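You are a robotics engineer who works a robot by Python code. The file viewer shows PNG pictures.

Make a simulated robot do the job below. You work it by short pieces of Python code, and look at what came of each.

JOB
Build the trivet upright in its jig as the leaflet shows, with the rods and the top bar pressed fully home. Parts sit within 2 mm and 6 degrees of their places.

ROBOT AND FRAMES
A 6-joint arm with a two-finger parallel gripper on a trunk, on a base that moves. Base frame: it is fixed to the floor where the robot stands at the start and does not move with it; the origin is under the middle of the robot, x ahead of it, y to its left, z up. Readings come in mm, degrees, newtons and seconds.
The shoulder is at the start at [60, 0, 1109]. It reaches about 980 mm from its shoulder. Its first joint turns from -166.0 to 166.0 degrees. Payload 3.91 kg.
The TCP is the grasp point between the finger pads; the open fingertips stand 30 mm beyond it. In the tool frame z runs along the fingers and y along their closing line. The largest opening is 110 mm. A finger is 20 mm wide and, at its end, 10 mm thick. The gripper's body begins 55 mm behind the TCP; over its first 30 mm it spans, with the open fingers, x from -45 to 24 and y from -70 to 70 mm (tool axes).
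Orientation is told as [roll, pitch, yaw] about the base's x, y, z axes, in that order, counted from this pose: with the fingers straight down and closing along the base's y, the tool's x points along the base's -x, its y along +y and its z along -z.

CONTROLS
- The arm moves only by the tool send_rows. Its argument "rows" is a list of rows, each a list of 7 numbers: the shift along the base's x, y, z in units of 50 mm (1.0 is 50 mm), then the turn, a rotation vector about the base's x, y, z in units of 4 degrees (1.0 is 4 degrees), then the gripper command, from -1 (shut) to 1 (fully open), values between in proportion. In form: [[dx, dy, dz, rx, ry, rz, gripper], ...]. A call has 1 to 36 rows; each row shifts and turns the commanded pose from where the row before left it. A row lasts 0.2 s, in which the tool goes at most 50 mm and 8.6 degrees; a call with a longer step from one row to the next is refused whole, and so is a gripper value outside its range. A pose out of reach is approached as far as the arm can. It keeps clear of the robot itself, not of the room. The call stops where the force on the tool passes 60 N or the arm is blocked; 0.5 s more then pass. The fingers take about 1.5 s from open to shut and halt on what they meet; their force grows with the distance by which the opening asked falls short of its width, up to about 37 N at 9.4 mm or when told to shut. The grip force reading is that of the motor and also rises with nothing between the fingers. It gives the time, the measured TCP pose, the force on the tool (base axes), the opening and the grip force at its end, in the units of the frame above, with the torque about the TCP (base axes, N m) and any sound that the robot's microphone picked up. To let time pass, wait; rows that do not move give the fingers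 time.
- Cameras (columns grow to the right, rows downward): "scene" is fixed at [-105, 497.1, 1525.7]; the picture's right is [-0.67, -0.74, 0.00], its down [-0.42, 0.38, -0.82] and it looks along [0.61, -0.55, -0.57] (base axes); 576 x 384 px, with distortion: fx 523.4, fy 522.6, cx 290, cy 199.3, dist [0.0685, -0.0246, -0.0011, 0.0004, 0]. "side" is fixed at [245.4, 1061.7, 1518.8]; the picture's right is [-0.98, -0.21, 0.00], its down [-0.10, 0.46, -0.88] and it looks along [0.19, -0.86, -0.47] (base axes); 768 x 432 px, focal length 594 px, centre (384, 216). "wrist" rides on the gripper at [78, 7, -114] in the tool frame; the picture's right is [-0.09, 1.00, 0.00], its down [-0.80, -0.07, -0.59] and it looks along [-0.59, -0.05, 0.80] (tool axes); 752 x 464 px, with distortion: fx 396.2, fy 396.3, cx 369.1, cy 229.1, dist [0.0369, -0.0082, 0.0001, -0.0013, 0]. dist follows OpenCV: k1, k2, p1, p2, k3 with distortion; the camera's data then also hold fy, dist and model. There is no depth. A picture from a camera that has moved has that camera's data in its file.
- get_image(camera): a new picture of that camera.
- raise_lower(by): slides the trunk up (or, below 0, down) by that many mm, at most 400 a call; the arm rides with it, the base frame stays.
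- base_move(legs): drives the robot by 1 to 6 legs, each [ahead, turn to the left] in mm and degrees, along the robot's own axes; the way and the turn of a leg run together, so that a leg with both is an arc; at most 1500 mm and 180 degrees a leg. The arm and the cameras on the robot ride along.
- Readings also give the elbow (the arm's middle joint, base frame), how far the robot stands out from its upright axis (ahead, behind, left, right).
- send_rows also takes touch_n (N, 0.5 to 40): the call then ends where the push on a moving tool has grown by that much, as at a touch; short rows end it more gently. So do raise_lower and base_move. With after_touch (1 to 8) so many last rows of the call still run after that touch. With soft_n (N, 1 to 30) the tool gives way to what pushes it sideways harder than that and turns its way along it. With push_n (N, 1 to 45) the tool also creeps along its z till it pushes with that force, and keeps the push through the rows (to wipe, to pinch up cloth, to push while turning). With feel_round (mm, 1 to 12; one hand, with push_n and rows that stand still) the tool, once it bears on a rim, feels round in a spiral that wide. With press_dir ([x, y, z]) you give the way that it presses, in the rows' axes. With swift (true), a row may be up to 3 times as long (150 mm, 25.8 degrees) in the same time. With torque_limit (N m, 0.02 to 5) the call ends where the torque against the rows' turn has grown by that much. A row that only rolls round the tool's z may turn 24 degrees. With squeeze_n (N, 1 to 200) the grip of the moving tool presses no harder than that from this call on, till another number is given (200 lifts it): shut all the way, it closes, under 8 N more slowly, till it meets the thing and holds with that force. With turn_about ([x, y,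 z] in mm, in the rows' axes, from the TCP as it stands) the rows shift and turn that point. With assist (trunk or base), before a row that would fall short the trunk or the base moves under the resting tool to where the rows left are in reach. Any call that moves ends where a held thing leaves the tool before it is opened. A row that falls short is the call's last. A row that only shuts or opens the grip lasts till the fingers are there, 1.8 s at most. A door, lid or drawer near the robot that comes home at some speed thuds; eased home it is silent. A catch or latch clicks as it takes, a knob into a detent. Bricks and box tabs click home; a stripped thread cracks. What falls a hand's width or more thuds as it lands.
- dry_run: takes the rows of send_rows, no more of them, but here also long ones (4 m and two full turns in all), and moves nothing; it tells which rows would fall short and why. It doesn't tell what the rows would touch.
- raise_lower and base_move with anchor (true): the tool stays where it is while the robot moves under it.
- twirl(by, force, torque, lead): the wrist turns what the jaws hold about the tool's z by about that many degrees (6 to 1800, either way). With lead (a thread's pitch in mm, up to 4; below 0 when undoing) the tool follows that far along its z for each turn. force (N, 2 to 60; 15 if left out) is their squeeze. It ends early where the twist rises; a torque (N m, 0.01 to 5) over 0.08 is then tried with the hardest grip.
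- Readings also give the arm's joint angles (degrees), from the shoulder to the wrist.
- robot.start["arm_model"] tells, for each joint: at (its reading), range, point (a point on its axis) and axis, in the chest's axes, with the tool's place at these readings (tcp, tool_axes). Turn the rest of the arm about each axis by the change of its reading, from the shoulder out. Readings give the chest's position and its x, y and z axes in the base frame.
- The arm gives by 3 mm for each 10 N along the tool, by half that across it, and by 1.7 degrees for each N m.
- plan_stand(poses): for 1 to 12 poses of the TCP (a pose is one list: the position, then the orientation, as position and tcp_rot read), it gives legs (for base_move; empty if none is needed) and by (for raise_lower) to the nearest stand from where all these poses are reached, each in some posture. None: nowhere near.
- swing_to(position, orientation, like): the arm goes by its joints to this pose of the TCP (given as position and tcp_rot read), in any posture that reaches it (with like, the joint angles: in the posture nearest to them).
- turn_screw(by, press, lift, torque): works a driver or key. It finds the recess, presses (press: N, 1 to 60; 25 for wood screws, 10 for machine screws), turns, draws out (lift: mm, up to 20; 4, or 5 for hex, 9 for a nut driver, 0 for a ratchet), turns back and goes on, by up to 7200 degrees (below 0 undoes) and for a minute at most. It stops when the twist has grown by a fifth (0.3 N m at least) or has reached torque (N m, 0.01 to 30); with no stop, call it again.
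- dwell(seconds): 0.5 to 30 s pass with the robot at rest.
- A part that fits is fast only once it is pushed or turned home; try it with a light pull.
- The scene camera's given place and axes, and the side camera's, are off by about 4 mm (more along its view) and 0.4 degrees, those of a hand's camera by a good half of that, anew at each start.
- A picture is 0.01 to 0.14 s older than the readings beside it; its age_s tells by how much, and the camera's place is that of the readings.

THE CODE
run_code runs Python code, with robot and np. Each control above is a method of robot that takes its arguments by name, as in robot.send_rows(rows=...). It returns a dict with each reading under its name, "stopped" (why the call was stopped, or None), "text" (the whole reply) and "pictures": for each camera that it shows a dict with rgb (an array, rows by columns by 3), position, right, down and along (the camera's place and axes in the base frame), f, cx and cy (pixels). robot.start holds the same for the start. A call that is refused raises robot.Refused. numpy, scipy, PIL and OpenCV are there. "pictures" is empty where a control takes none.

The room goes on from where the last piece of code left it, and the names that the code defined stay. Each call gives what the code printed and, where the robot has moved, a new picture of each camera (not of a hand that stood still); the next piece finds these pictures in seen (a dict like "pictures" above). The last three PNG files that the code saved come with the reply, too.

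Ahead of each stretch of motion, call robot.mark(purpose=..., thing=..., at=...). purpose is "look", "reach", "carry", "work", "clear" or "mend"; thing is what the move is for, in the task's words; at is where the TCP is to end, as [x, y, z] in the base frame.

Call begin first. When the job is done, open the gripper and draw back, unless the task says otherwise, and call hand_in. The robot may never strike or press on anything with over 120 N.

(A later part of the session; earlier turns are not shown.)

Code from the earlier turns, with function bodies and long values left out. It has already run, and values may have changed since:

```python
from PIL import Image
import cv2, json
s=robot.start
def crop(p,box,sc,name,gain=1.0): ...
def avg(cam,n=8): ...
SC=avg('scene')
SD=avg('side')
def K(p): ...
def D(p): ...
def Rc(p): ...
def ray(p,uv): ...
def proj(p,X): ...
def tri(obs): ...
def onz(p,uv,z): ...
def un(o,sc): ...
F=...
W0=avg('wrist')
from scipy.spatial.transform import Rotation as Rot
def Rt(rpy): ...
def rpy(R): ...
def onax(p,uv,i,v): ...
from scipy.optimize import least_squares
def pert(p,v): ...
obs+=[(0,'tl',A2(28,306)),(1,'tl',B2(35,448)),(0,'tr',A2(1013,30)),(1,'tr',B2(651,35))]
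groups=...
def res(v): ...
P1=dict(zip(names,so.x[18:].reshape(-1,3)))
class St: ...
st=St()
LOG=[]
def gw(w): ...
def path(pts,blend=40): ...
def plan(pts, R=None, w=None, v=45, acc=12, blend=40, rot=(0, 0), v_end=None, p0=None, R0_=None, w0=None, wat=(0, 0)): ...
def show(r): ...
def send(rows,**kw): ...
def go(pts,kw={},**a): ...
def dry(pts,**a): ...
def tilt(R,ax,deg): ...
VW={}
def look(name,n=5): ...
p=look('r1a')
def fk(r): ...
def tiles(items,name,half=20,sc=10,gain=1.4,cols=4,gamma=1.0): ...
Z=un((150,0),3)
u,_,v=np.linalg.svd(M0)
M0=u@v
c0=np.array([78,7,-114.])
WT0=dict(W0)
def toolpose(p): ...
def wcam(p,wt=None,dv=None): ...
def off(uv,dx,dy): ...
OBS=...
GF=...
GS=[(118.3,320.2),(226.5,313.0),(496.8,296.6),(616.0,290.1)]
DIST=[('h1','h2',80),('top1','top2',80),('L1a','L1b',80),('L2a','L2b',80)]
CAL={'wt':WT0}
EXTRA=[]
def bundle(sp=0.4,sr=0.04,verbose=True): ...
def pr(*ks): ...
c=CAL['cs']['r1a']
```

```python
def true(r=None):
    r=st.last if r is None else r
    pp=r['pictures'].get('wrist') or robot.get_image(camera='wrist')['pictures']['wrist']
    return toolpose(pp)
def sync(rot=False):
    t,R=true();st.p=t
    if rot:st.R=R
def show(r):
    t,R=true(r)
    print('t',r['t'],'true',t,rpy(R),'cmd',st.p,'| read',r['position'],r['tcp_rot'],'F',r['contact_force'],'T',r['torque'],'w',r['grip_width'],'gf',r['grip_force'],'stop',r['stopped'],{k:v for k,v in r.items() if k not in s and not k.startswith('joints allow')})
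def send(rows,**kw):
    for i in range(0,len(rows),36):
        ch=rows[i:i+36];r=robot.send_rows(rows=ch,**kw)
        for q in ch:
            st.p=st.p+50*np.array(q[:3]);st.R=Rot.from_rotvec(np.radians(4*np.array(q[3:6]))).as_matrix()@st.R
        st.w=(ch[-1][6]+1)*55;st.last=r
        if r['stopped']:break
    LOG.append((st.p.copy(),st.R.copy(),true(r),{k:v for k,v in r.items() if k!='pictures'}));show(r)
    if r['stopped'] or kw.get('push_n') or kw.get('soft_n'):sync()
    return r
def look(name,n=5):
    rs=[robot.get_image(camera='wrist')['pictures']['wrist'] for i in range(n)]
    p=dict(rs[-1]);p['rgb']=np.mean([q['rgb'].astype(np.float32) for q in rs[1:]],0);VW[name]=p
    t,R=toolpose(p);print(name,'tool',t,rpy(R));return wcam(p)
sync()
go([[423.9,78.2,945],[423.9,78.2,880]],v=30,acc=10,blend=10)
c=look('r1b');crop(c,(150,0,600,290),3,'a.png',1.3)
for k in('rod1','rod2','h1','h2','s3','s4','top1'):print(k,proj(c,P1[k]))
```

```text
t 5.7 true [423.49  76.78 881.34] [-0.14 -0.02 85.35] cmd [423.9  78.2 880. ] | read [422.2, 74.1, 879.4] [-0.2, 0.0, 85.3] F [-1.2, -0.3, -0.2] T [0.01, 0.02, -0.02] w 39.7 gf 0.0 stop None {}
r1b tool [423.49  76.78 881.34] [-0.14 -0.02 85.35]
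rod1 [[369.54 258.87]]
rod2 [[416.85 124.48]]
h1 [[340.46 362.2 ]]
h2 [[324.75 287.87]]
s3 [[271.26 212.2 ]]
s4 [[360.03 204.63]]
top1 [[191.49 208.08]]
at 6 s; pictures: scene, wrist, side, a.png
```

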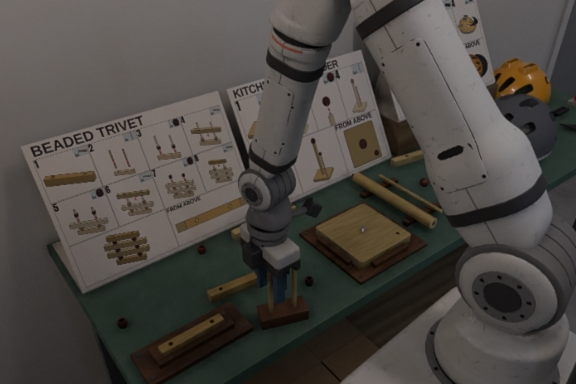

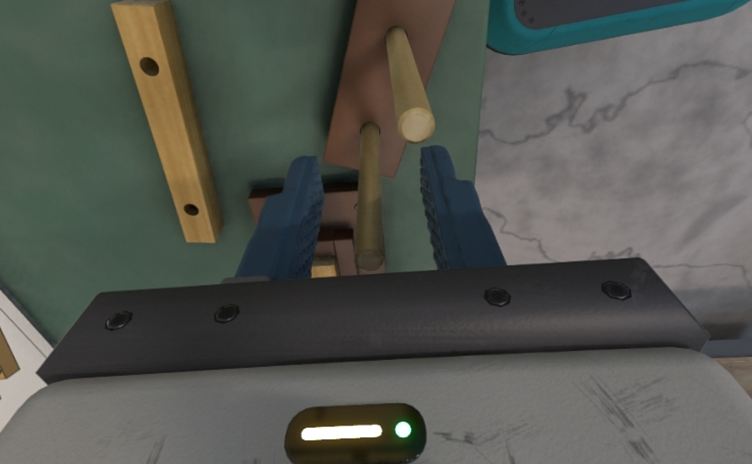

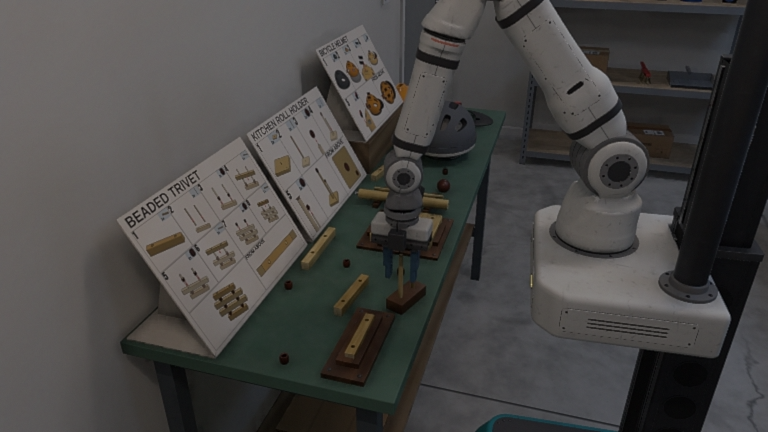

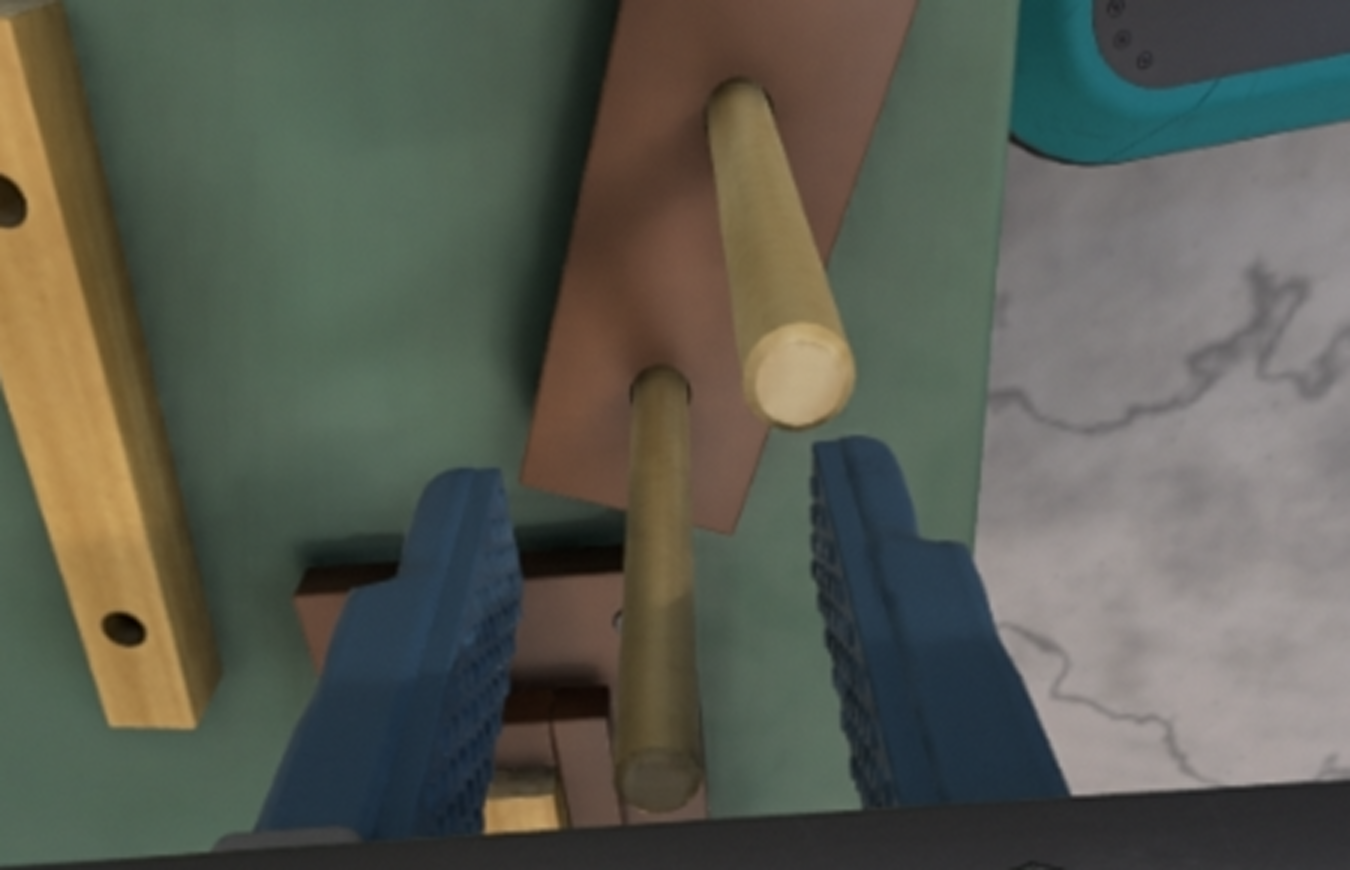

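```python
from scipy import ndimage as ni
def samp(img,uv): return ni.map_coordinates(img,[uv[...,1],uv[...,0]],order=3,mode='nearest')
def circle(c,X,rad,sign=1,span=1.6,ch=(1,1,0),th=None,it=3,ax=None):
    # fit a level circle at X's height to edges; sign +1: brighter outside
    img=(c['rgb']/255.)**1.6@np.array(ch,float);X=np.array(X,float).copy()
    th=np.linspace(0,2*np.pi,48,endpoint=False) if th is None else np.radians(th);e=np.c_[np.cos(th),np.sin(th),0*th]
    for k in range(it):
        rr=rad+np.linspace(-span,span,41);pts=X+e[:,None]*rr[None,:,None]
        I=samp(img,proj(c,pts.reshape(-1,3)).reshape(len(th),-1,2));g=sign*np.gradient(I,axis=1)
        E=X+e*rr[g.argmax(1)][:,None]
        so=least_squares(lambda v:np.hypot(E[:,0]-v[0],E[:,1]-v[1])-v[2],[X[0],X[1],rad],loss='cauchy',f_scale=.15)
        X[:2]=so.x[:2];rad=so.x[2];span=max(.6,span*.65)
    return X,rad,float(np.median(abs(so.fun))),proj(c,X+e*rad)
def hole(view,k,uv=None,add=True,rad=4.3,sign=1,**kw):
    c=wcam(VW[view]);X=P1[k] if uv is None else onz(c,uv,P1[k][2])
    X,rad,e,cur=circle(c,X,rad,sign,**kw);uv=tuple(proj(c,X)[0]);print(view,k,X,'r',round(rad,2),'e',round(e,2))
    if add:OBS[:]=[o for o in OBS if (o[0],o[1])!=(view,k)]+[(view,k,uv)]
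    return (c,uv,1.4,[cur])
T=[hole('r1a','h2'),hole('r1a','top1'),hole('r1a','top2'),hole('r1b','top1'),hole('r1b','top2')]
c=wcam(VW['r1b'])
T+=[(c,Z(798,382),1.3),(c,Z(660,785),2.5),(c,Z(660,392),2)]
tiles(T,'b.png',half=20,sc=9)
OBS+=[('r1b','rod2',Z(798,382)),('r1b','rod1',Z(660,785))]
bundle();pr('rod1','rod2','h1','h2','top1','top2')
```

```text
r1a h2 [470.68 177.26 811.01] r 4.24 e 0.05
r1a top1 [537.11 111.2  798.81] r 4.24 e 0.07
r1a top2 [521.04  32.33 798.74] r 4.25 e 0.03
r1b top1 [537.77 111.56 798.81] r 4.28 e 0.03
r1b top2 [521.78  32.34 798.74] r 4.29 e 0.03
cost 26.8 dof 105 wrist [-0.26  0.66 -1.01 -0.01 -0.05 -0.1 ] +- [0.24 0.44 0.68 0.12 0.08 0.04] grip [  9.64  29.74   0.72  23.11 -64.06  25.24  46.04] cam [  78.09    6.74 -115.2 ]
  r1a [ 0.15 -0.18 -0.04 -0.02 -0.01  0.01]
  r1b [-0.12 -0.09 -0.26  0.01  0.   -0.  ]
  start [-0.05  0.24  0.29  0.01 -0.01  0.01]
rod1 [423.79  78.16 904.78] [0.31 0.52 0.9 ]
rod2 [405.58  37.8  904.8 ] [0.3  0.43 0.92]
h1 [477.25 256.45 811.78] [0.69 0.69 1.09]
h2 [470.69 176.74 811.8 ] [0.46 0.64 1.06]
top1 [536.88 110.83 799.74] [0.52 0.52 1.05]
top2 [520.98  32.2  799.63] [0.52 0.45 1.1 ]
at 6 s; pictures: b.png
```

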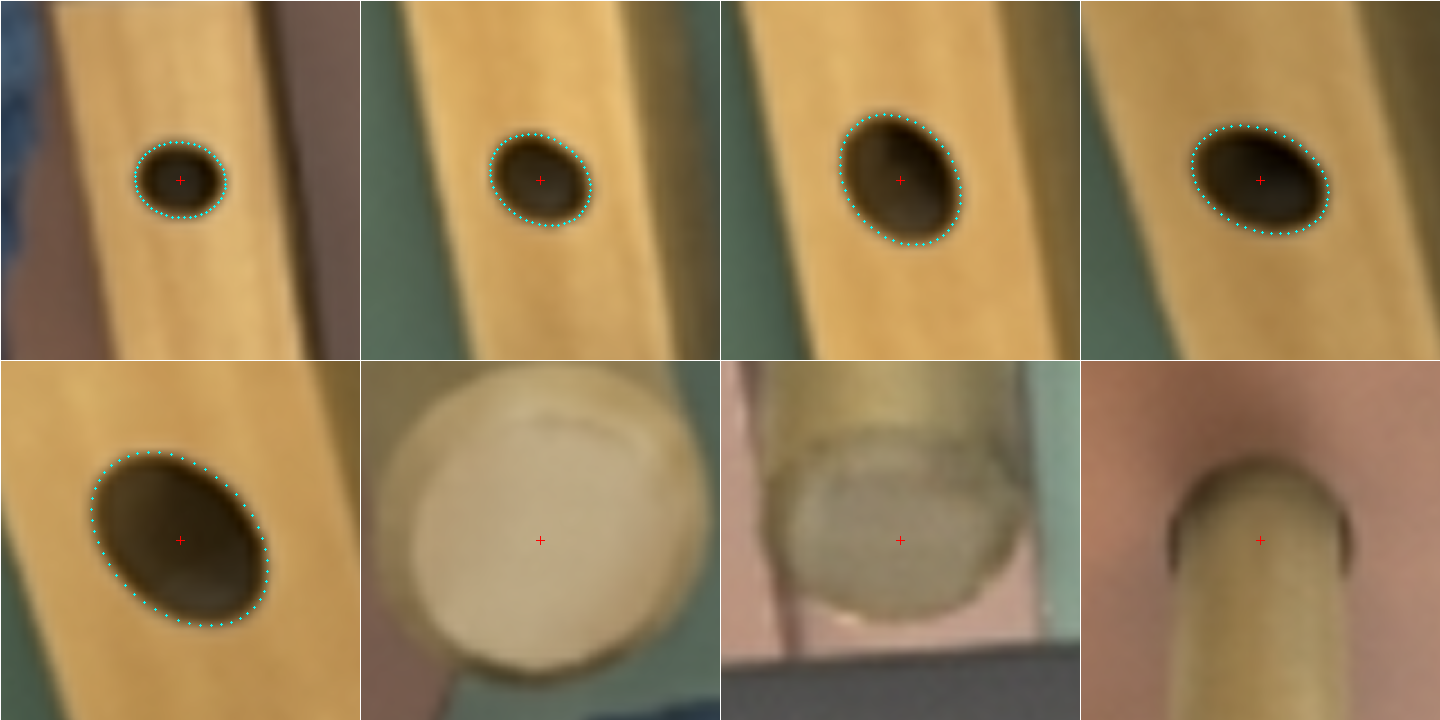

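```python
def grip(w,**kw): return send([[0,0,0,0,0,0,gw(w)]],**kw)
r=grip(0)
if 5<r['grip_width']<10:
    robot.mark(purpose='carry',thing='first rod',at=[477,255,890])
    sync()
    go([st.p+[0,0,62],[477.0,255.1,943],[477.0,255.1,925]],v=35,acc=9,blend=[28,15])
    c=look('r1c');crop(c,(250,0,500,290),4,'a.png',1.5)
    sc=avg('scene',5);sd=avg('side',5);crop(sc,(120,230,330,384),6,'b.png',1.8);crop(sd,(310,230,440,390),7,'c.png',1.8)
```

```text
t 6.6 true [423.59  76.88 880.94] [-0.15 -0.02 85.35] cmd [423.9  78.2 880. ] | read [422.3, 74.1, 879.0] [-0.2, 0.0, 85.3] F [0.1, -1.4, 0.4] T [0.0, 0.01, 0.04] w 8.2 gf 37.1 stop None {'mean force': [-0.27, 0.17, -0.1]}
t 9.3 true [477.87 255.32 923.42] [-0.22  0.01 85.33] cmd [477.  255.1 925. ] | read [476.3, 255.0, 923.8] [-0.2, 0.0, 85.3] F [-0.3, -0.8, 0.6] T [0.02, 0.01, 0.01] w 8.2 gf 37.4 stop None {}
r1c tool [477.87 255.32 923.42] [-0.22  0.01 85.33]
at 9 s; pictures: scene, wrist, side, a.png, b.png, c.png
```

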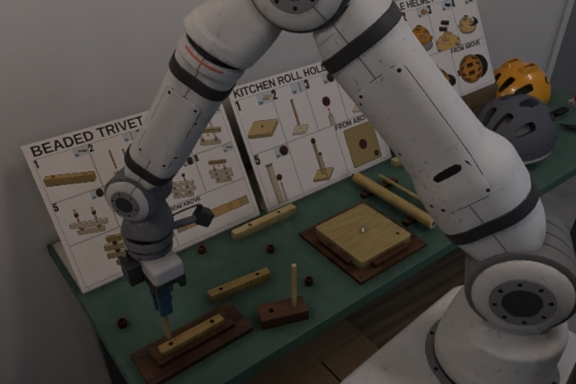

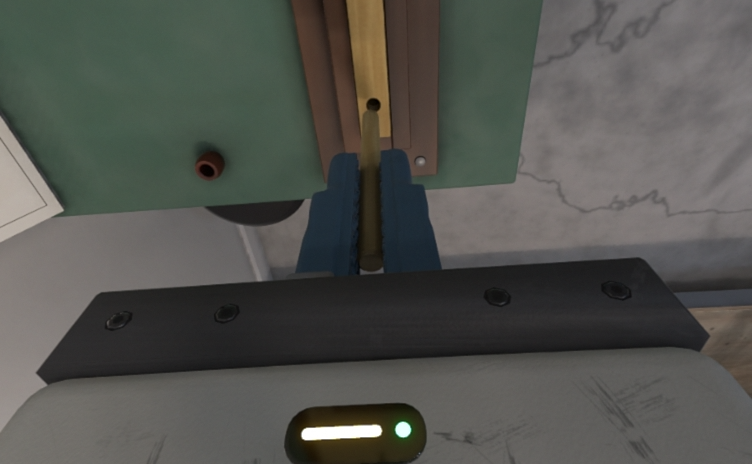

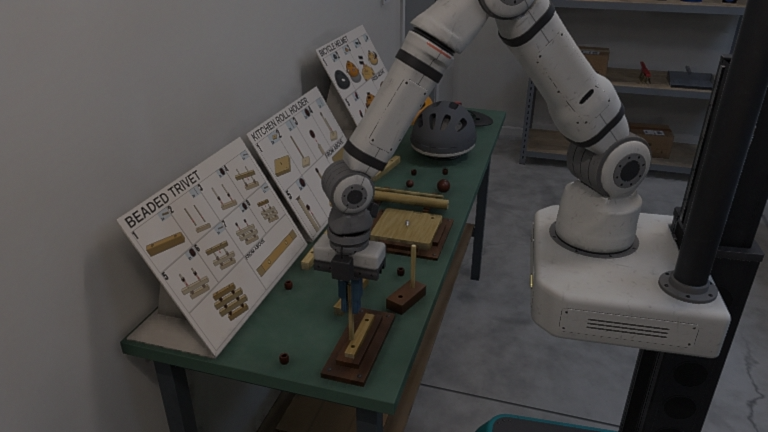

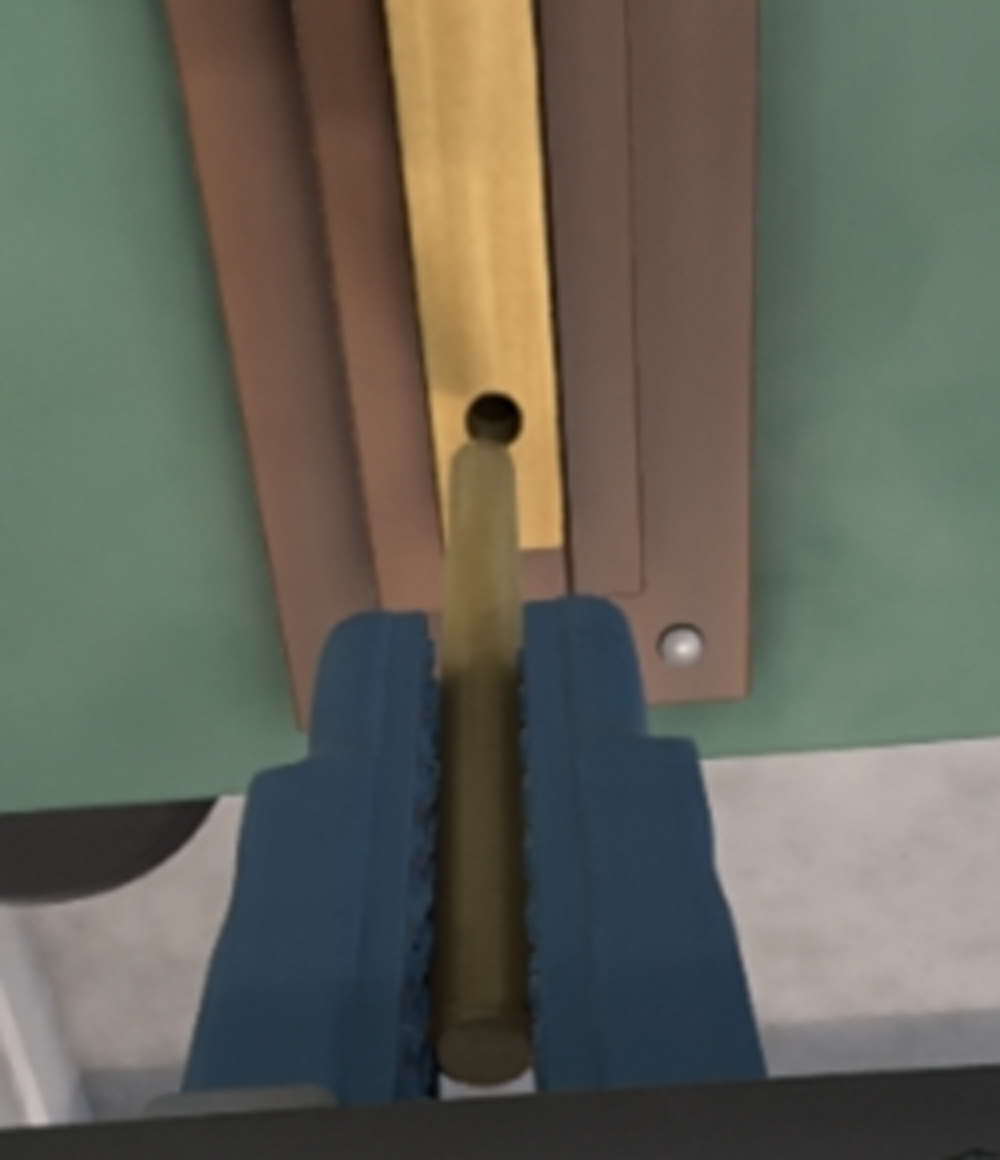

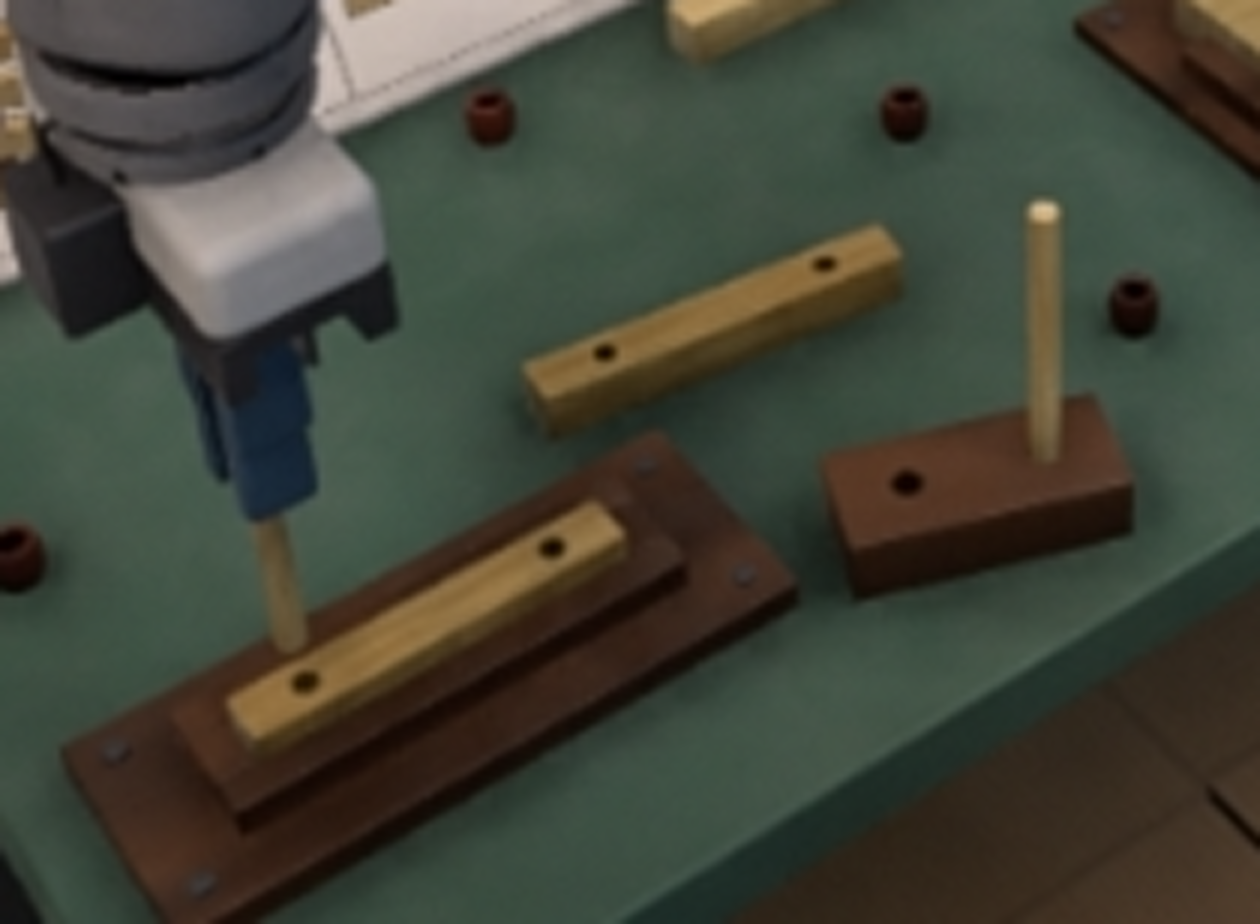

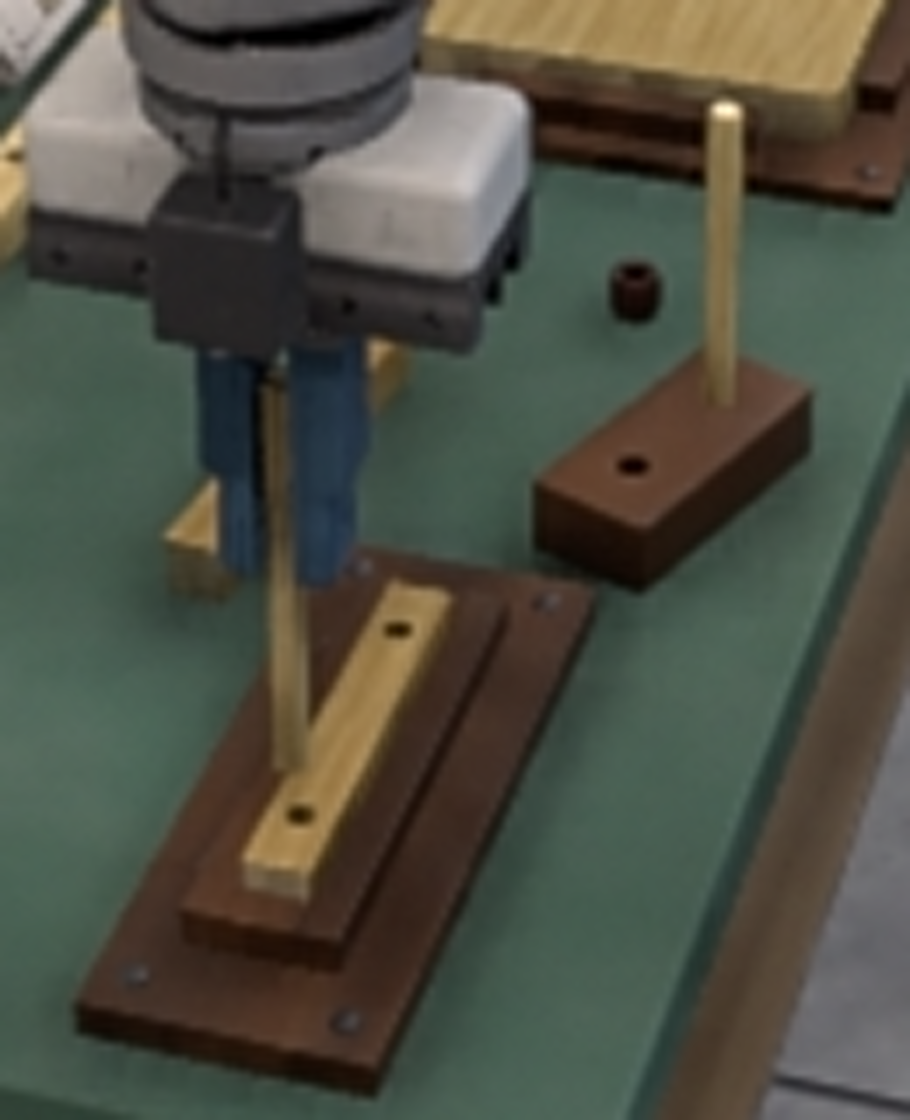

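```python
Z4=un((250,0),4)
T=[hole('r1c','h1',uv=Z4(493,420),th=np.linspace(150,400,40))]
OBS+=[('r1c','s2',Z4(682,646)),('r1c','b1',(209.6,165.3))]
bundle();pr('h1','h2','rod1','rod2','b1')
c=wcam(VW['r1c']);t,R=toolpose(VW['r1c'])
def fixed(name,n=6):
    q=dict(CAL['cs'][{'scene':'SC','side':'SD'}[name]]);q['rgb']=avg(name,n)['rgb'];return q
sc=fixed('scene');sd=fixed('side')
def ring(X,rad,R=np.eye(3),n=32):
    th=np.linspace(0,2*np.pi,n,endpoint=False);return X+(np.c_[np.cos(th),np.sin(th),0*th]*rad)@R.T
tip=t+R@[-1.3,0,96];top=t+R@[-1.3,0,-23.8]
print('tip',tip,'hole here',onz(c,T[0][1],P1['h1'][2]))
cur=lambda cc:[proj(cc,ring(tip,3.2,n=16)),proj(cc,ring(tip+[0,0,1.5],4.2,n=16))]
T+=[(c,proj(c,tip)[0],1.6,cur(c)),(c,proj(c,top)[0],3.5,[proj(c,ring(top,3.4))]),(sc,proj(sc,tip)[0],2,cur(sc)),(sd,proj(sd,tip)[0],2,cur(sd)),(c,(209.6,165.3),2)]
tiles(T,'b.png',half=18,sc=13,cols=3)
```

```text
r1c h1 [476.7  255.89 811.78] r 4.26 e 0.03
cost 30.4 dof 111 wrist [-0.27  0.66 -1.02 -0.02 -0.05 -0.1 ] +- [0.24 0.43 0.68 0.11 0.08 0.03] grip [  9.64  29.75   0.72  23.1  -64.05  25.25  46.06] cam [  78.1     6.74 -115.21]
  r1a [ 0.07 -0.28 -0.11 -0.02 -0.01  0.01]
  r1b [-0.2  -0.18 -0.22  0.01  0.   -0.  ]
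  r1c [ 0.14  0.17 -0.01  0.   -0.01  0.01]
  start [-0.04  0.27  0.33  0.01 -0.01  0.01]
h1 [476.88 256.01 812.06] [0.38 0.51 1.02]
h2 [470.52 176.36 812.1 ] [0.41 0.52 1.  ]
rod1 [423.69  77.92 905.  ] [0.28 0.47 0.87]
rod2 [405.51  37.63 905.02] [0.28 0.39 0.9 ]
b1 [597.8  287.65 788.35] [0.65 0.61 1.08]
tip [478.35 256.57 827.42] hole here [476.69 255.8  812.06]
at 9 s; pictures: b.png
```

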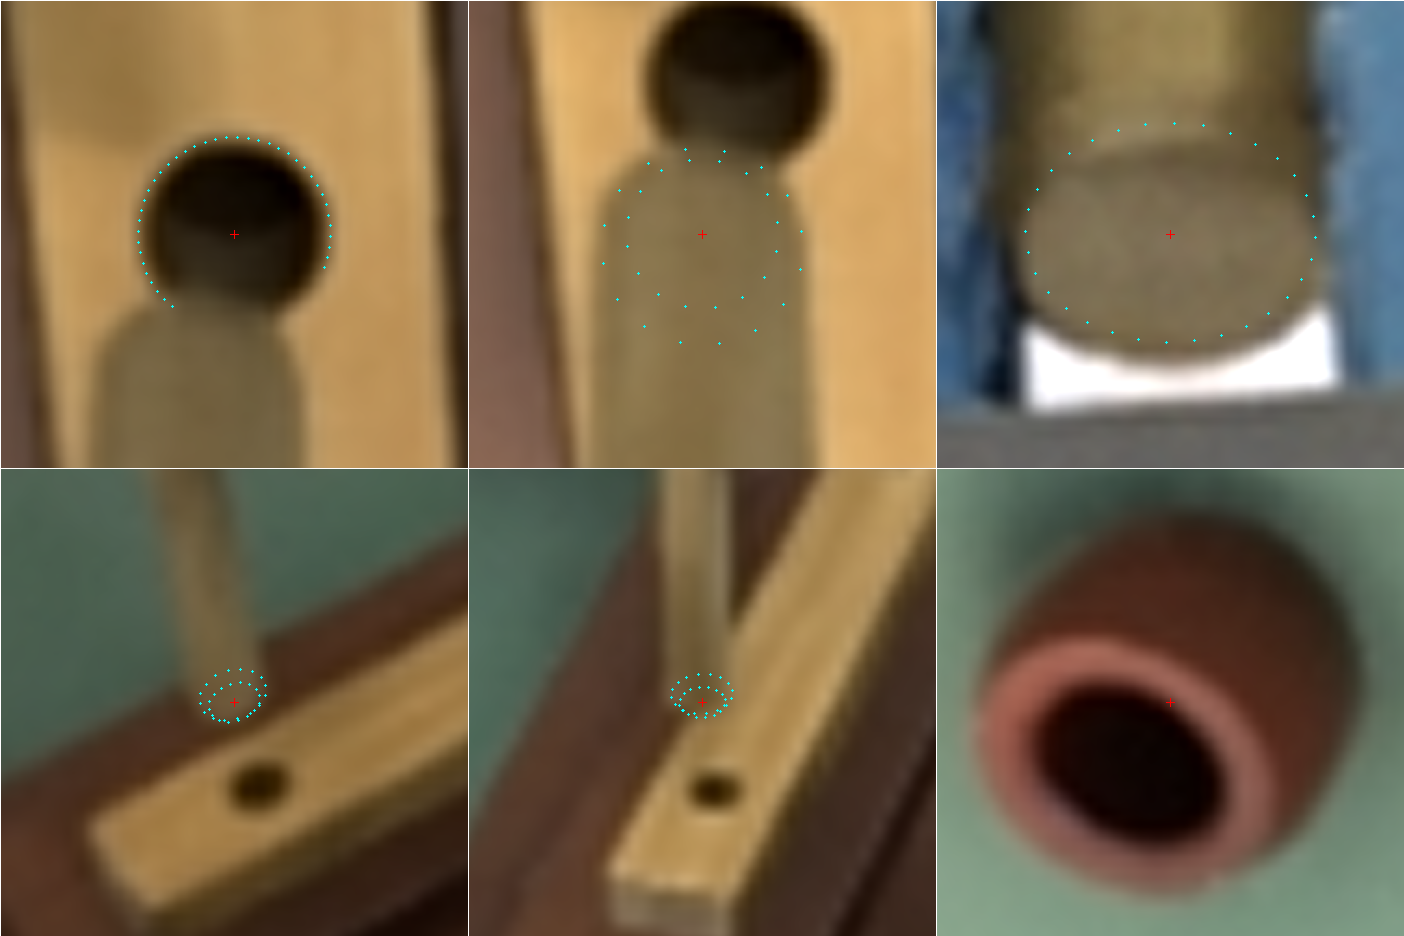

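```python
TIP=np.array([-1.4,0,96.]);H1=np.array([476.75,255.85,812.1])
def held(): t,R=true();return t+R@TIP
sync();go(st.p+(H1+[0,0,2.5]-held()),v=8,acc=4)
print(held()-H1)
c=look('r1d');crop(c,(330,70,410,150),10,'a.png',1.5)
```

```text
t 10.2 true [474.67 254.94 911.09] [-0.13  0.02 85.41] cmd [476.26 254.5  910.6 ] | read [472.3, 254.9, 909.5] [-0.2, 0.0, 85.3] F [0.5, 0.4, 0.1] T [0.03, 0.0, -0.02] w 8.2 gf 37.4 stop None {}
[-1.76  0.43  2.99]
r1d tool [474.67 254.94 911.09] [-0.13  0.02 85.41]
at 10 s; pictures: scene, wrist, side, a.png
```

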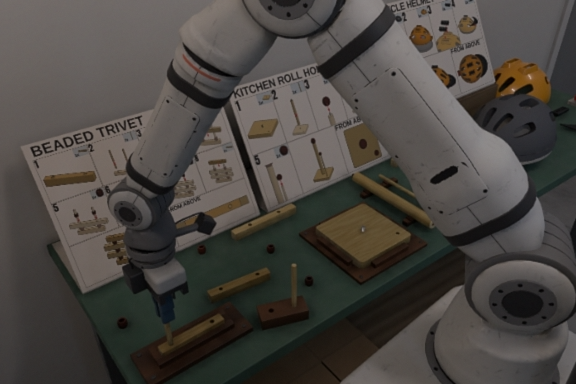

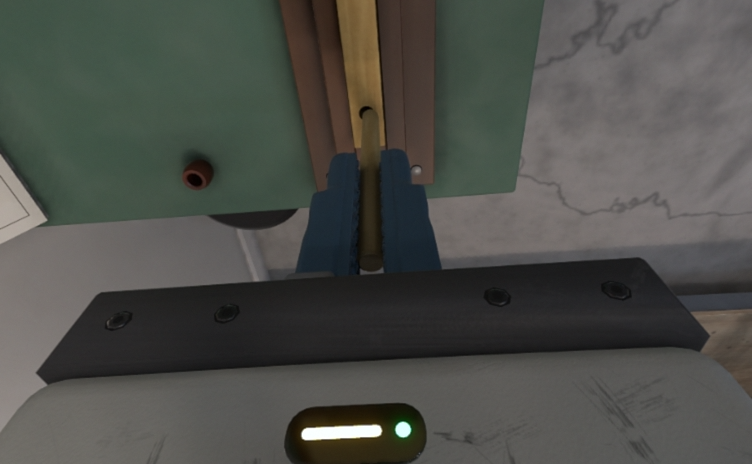

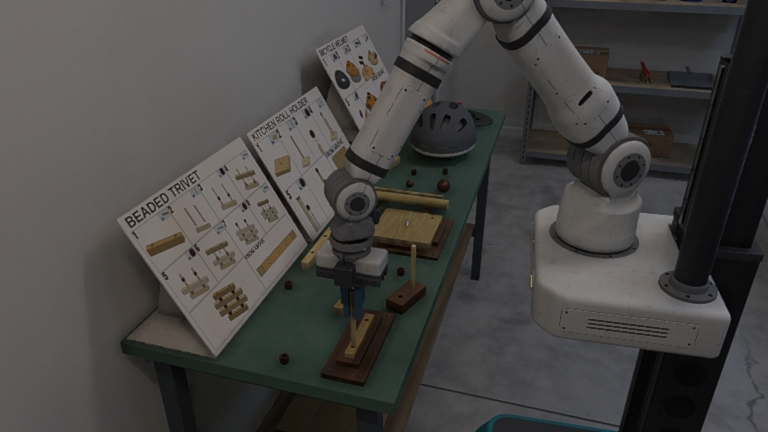

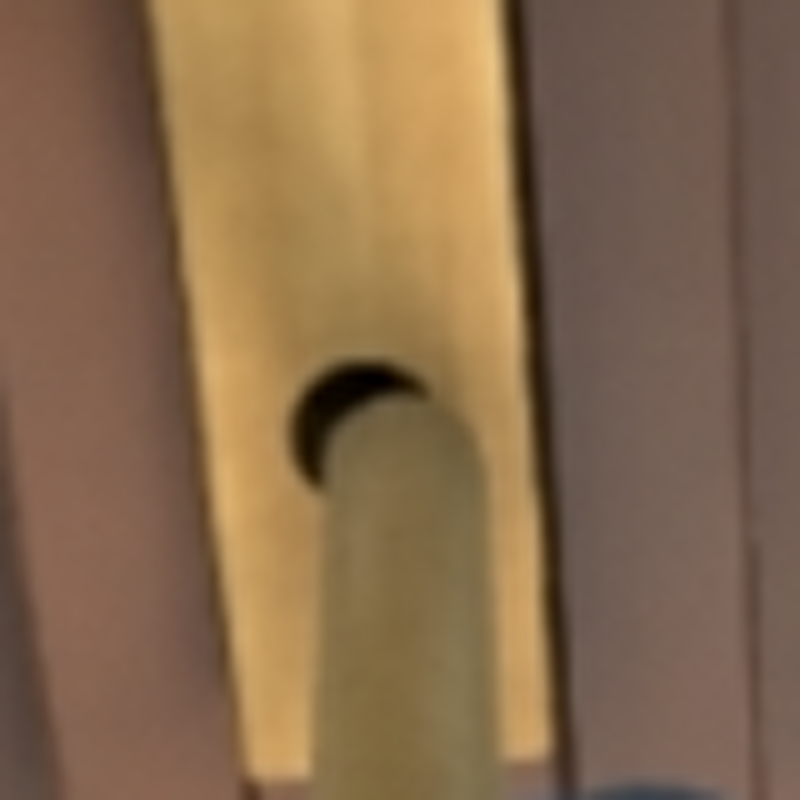

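```python
def rel(ds,w=None,**kw):
    w=st.w if w is None else w
    return send([[d[0]/50,d[1]/50,d[2]/50,0,0,0,gw(w)] for d in ds],**kw)
robot.mark(purpose='work',thing='first rod',at=[476.4,254.5,891])
r=rel([[1.3,-0.3,-0.8],[0,0,-1.2]]+[[0,0,-2]]*8,touch_n=8)
print(held()-H1);print(r['text'])
c=look('r1e');crop(c,(330,70,410,150),10,'a.png',1.5)
```

```text
t 11.9 true [475.02 254.29 906.28] [-0.24  0.04 85.46] cmd [477.56 254.2  892.6 ] | read [473.5, 253.7, 905.6] [-0.2, 0.0, 85.3] F [0.7, -0.7, 0.0] T [-0.02, -0.01, 0.03] w 8.2 gf 37.6 stop stopped in row 6: the force on the tool changed by as much as was asked; the commanded pose now lies on the row's line, as far along as the tool got {'stopped in row 6': "the force on the tool changed by as much as was asked; the commanded pose now lies on the row's line, as far along as the tool got"}
[-1.22 -0.26 -1.82]
t: 11.9
position: [473.5, 253.7, 905.6]
tcp_rot: [-0.2, 0.0, 85.3]
contact_force: [0.7, -0.7, 0.0]
torque: [-0.02, -0.01, 0.03]
grip_width: 8.2
grip_force: 37.6
joint angles: [-31.6, 35.9, 0.0, 113.7, -0.2, 30.3, -53.5]
elbow: [290.2, 137.4, 1411.9]
joints allow a turn about the tool's z of: [220.0, -120.0]
trunk travel left (down, up): [-534.0, 76.0]
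robot x, y, heading: [0.5, -0.5, -0.2]
stands out: [533.0, 260.0, 311.0, 263.0]
chest position: [1.9, -1.0, 1108.5]
chest axes: [[1.0, 0.0001, 0.0], [-0.0001, 1.0, 0.0], [0.0, 0.0, 1.0]]
stopped in row 6: the force on the tool changed by as much as was asked; the commanded pose now lies on the row's line, as far along as the tool got
r1e tool [475.02 254.29 906.28] [-0.24  0.04 85.46]
at 12 s; pictures: scene, wrist, side, a.png
```

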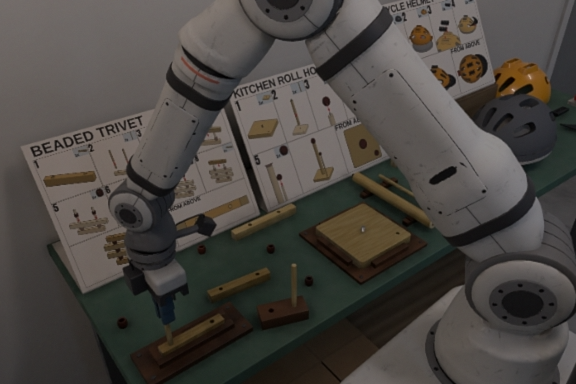

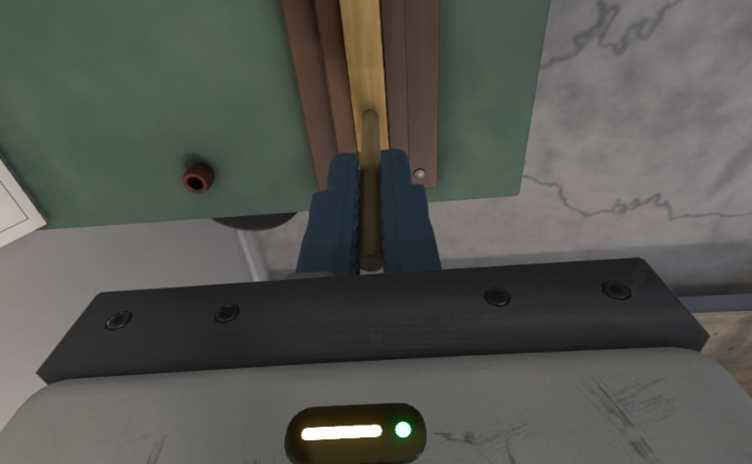

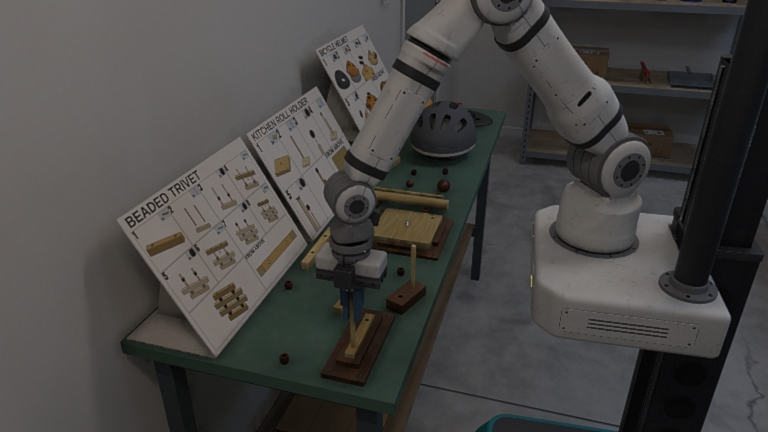

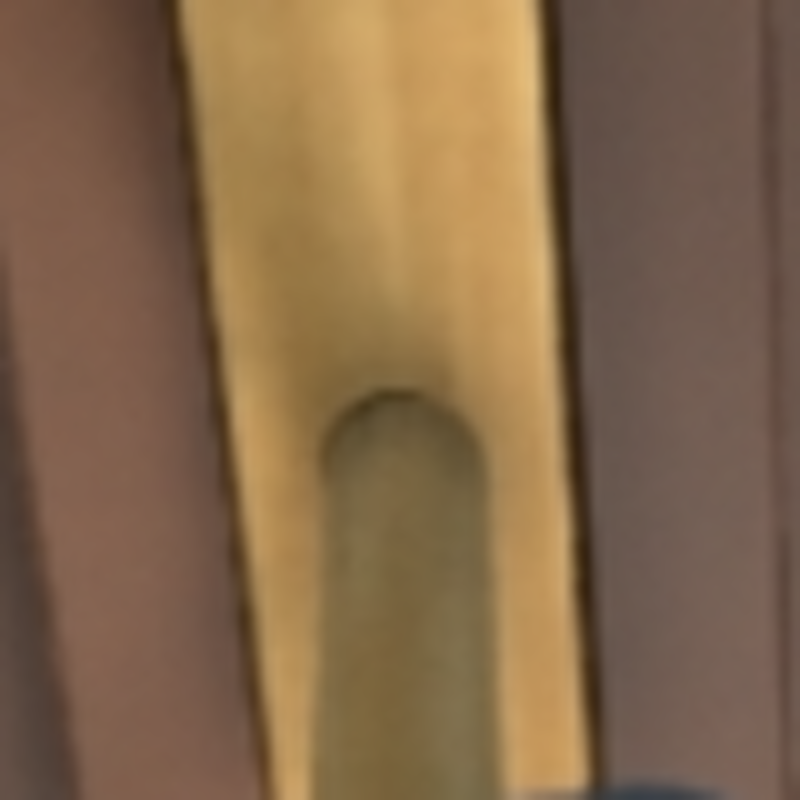

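```python
r=rel([[0,0,0]]*8,push_n=32)
print(held()-H1);print(r['text'].split('\n')[-3:])
c=look('r1f');crop(c,(300,70,450,290),5,'a.png',1.8)
```

```text
t 13.9 true [476.36 255.24 893.71] [-0.35 -0.2  85.47] cmd [475.02 254.29 906.28] | read [475.5, 254.4, 892.1] [-0.3, -0.2, 85.3] F [-1.6, -1.2, 25.3] T [-0.02, 0.13, 0.0] w 8.2 gf 36.4 stop None {'mean force': [-0.76, -1.0, 18.9]}
[  0.33   1.07 -14.38]
['stands out: [534.0, 260.0, 310.0, 263.0]', 'chest position: [-0.7, -0.3, 1110.0]', 'chest axes: [[1.0, 0.0001, 0.0013], [-0.0001, 1.0, 0.0007], [-0.0013, -0.0007, 1.0]]']
r1f tool [476.36 255.24 893.71] [-0.35 -0.2  85.47]
at 14 s; pictures: scene, wrist, side, a.png
```

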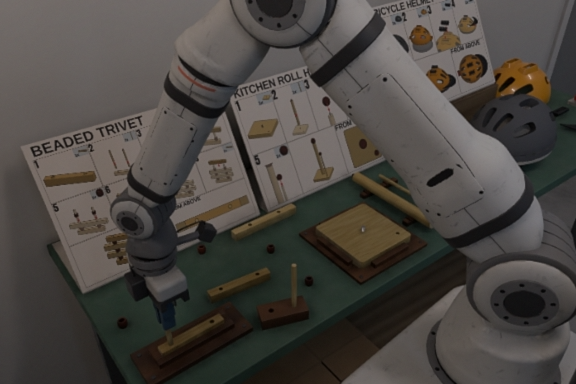

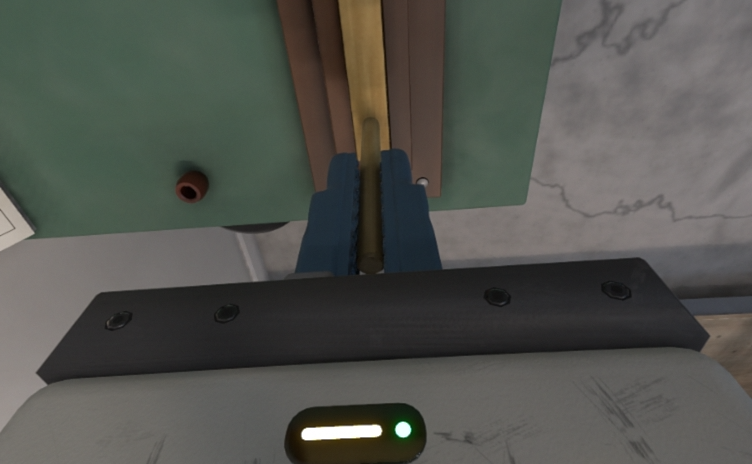

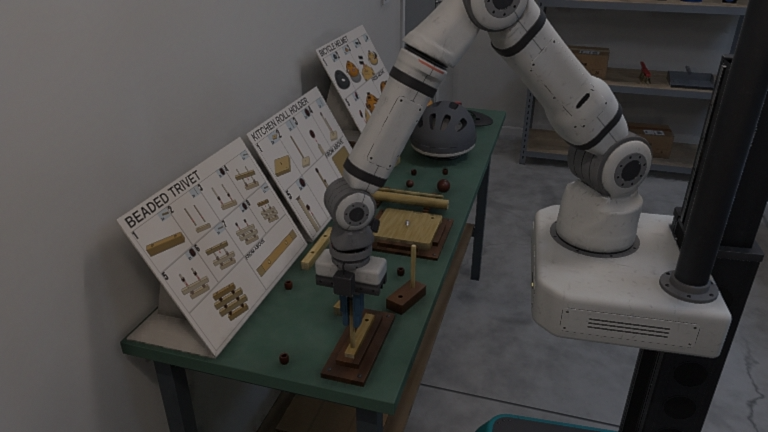

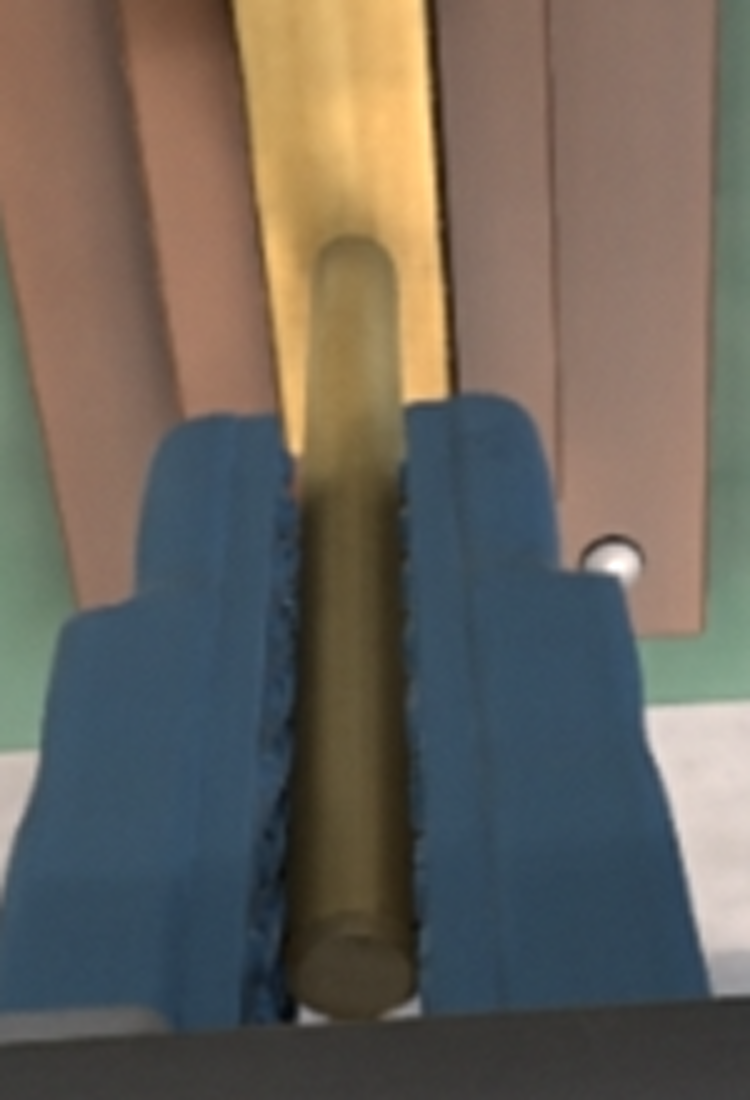

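```python
r=rel([[0,0,0]]*7,push_n=42)
print(held()-H1)
c=look('r1g')
tiles([(VW['r1c'],(373,104),4),(VW['r1b'],(149.5,66),3),(VW['r1a'],(218,28),3),(VW['r1c'],(371,262),3),(VW['r1f'],(371,262),3),(VW['r1g'],(371,262),3),(VW['r1e'],(371,120),1.5),(VW['r1f'],(371,120),1.5),(VW['r1g'],(371,120),1.5)],'a.png',half=18,sc=11,cols=3)
```

```text
t 15.7 true [476.15 254.71 873.77] [-0.38 -0.24 85.46] cmd [476.36 255.24 893.71] | read [474.7, 253.2, 873.8] [-0.4, -0.3, 85.4] F [-0.8, -0.1, 27.9] T [0.05, 0.07, 0.02] w 8.7 gf 36.5 stop None {'mean force': [-0.51, -0.1, 26.56]}
[  0.18   0.6  -34.32]
r1g tool [476.15 254.71 873.77] [-0.38 -0.24 85.46]
at 16 s; pictures: scene, wrist, side, a.png
```

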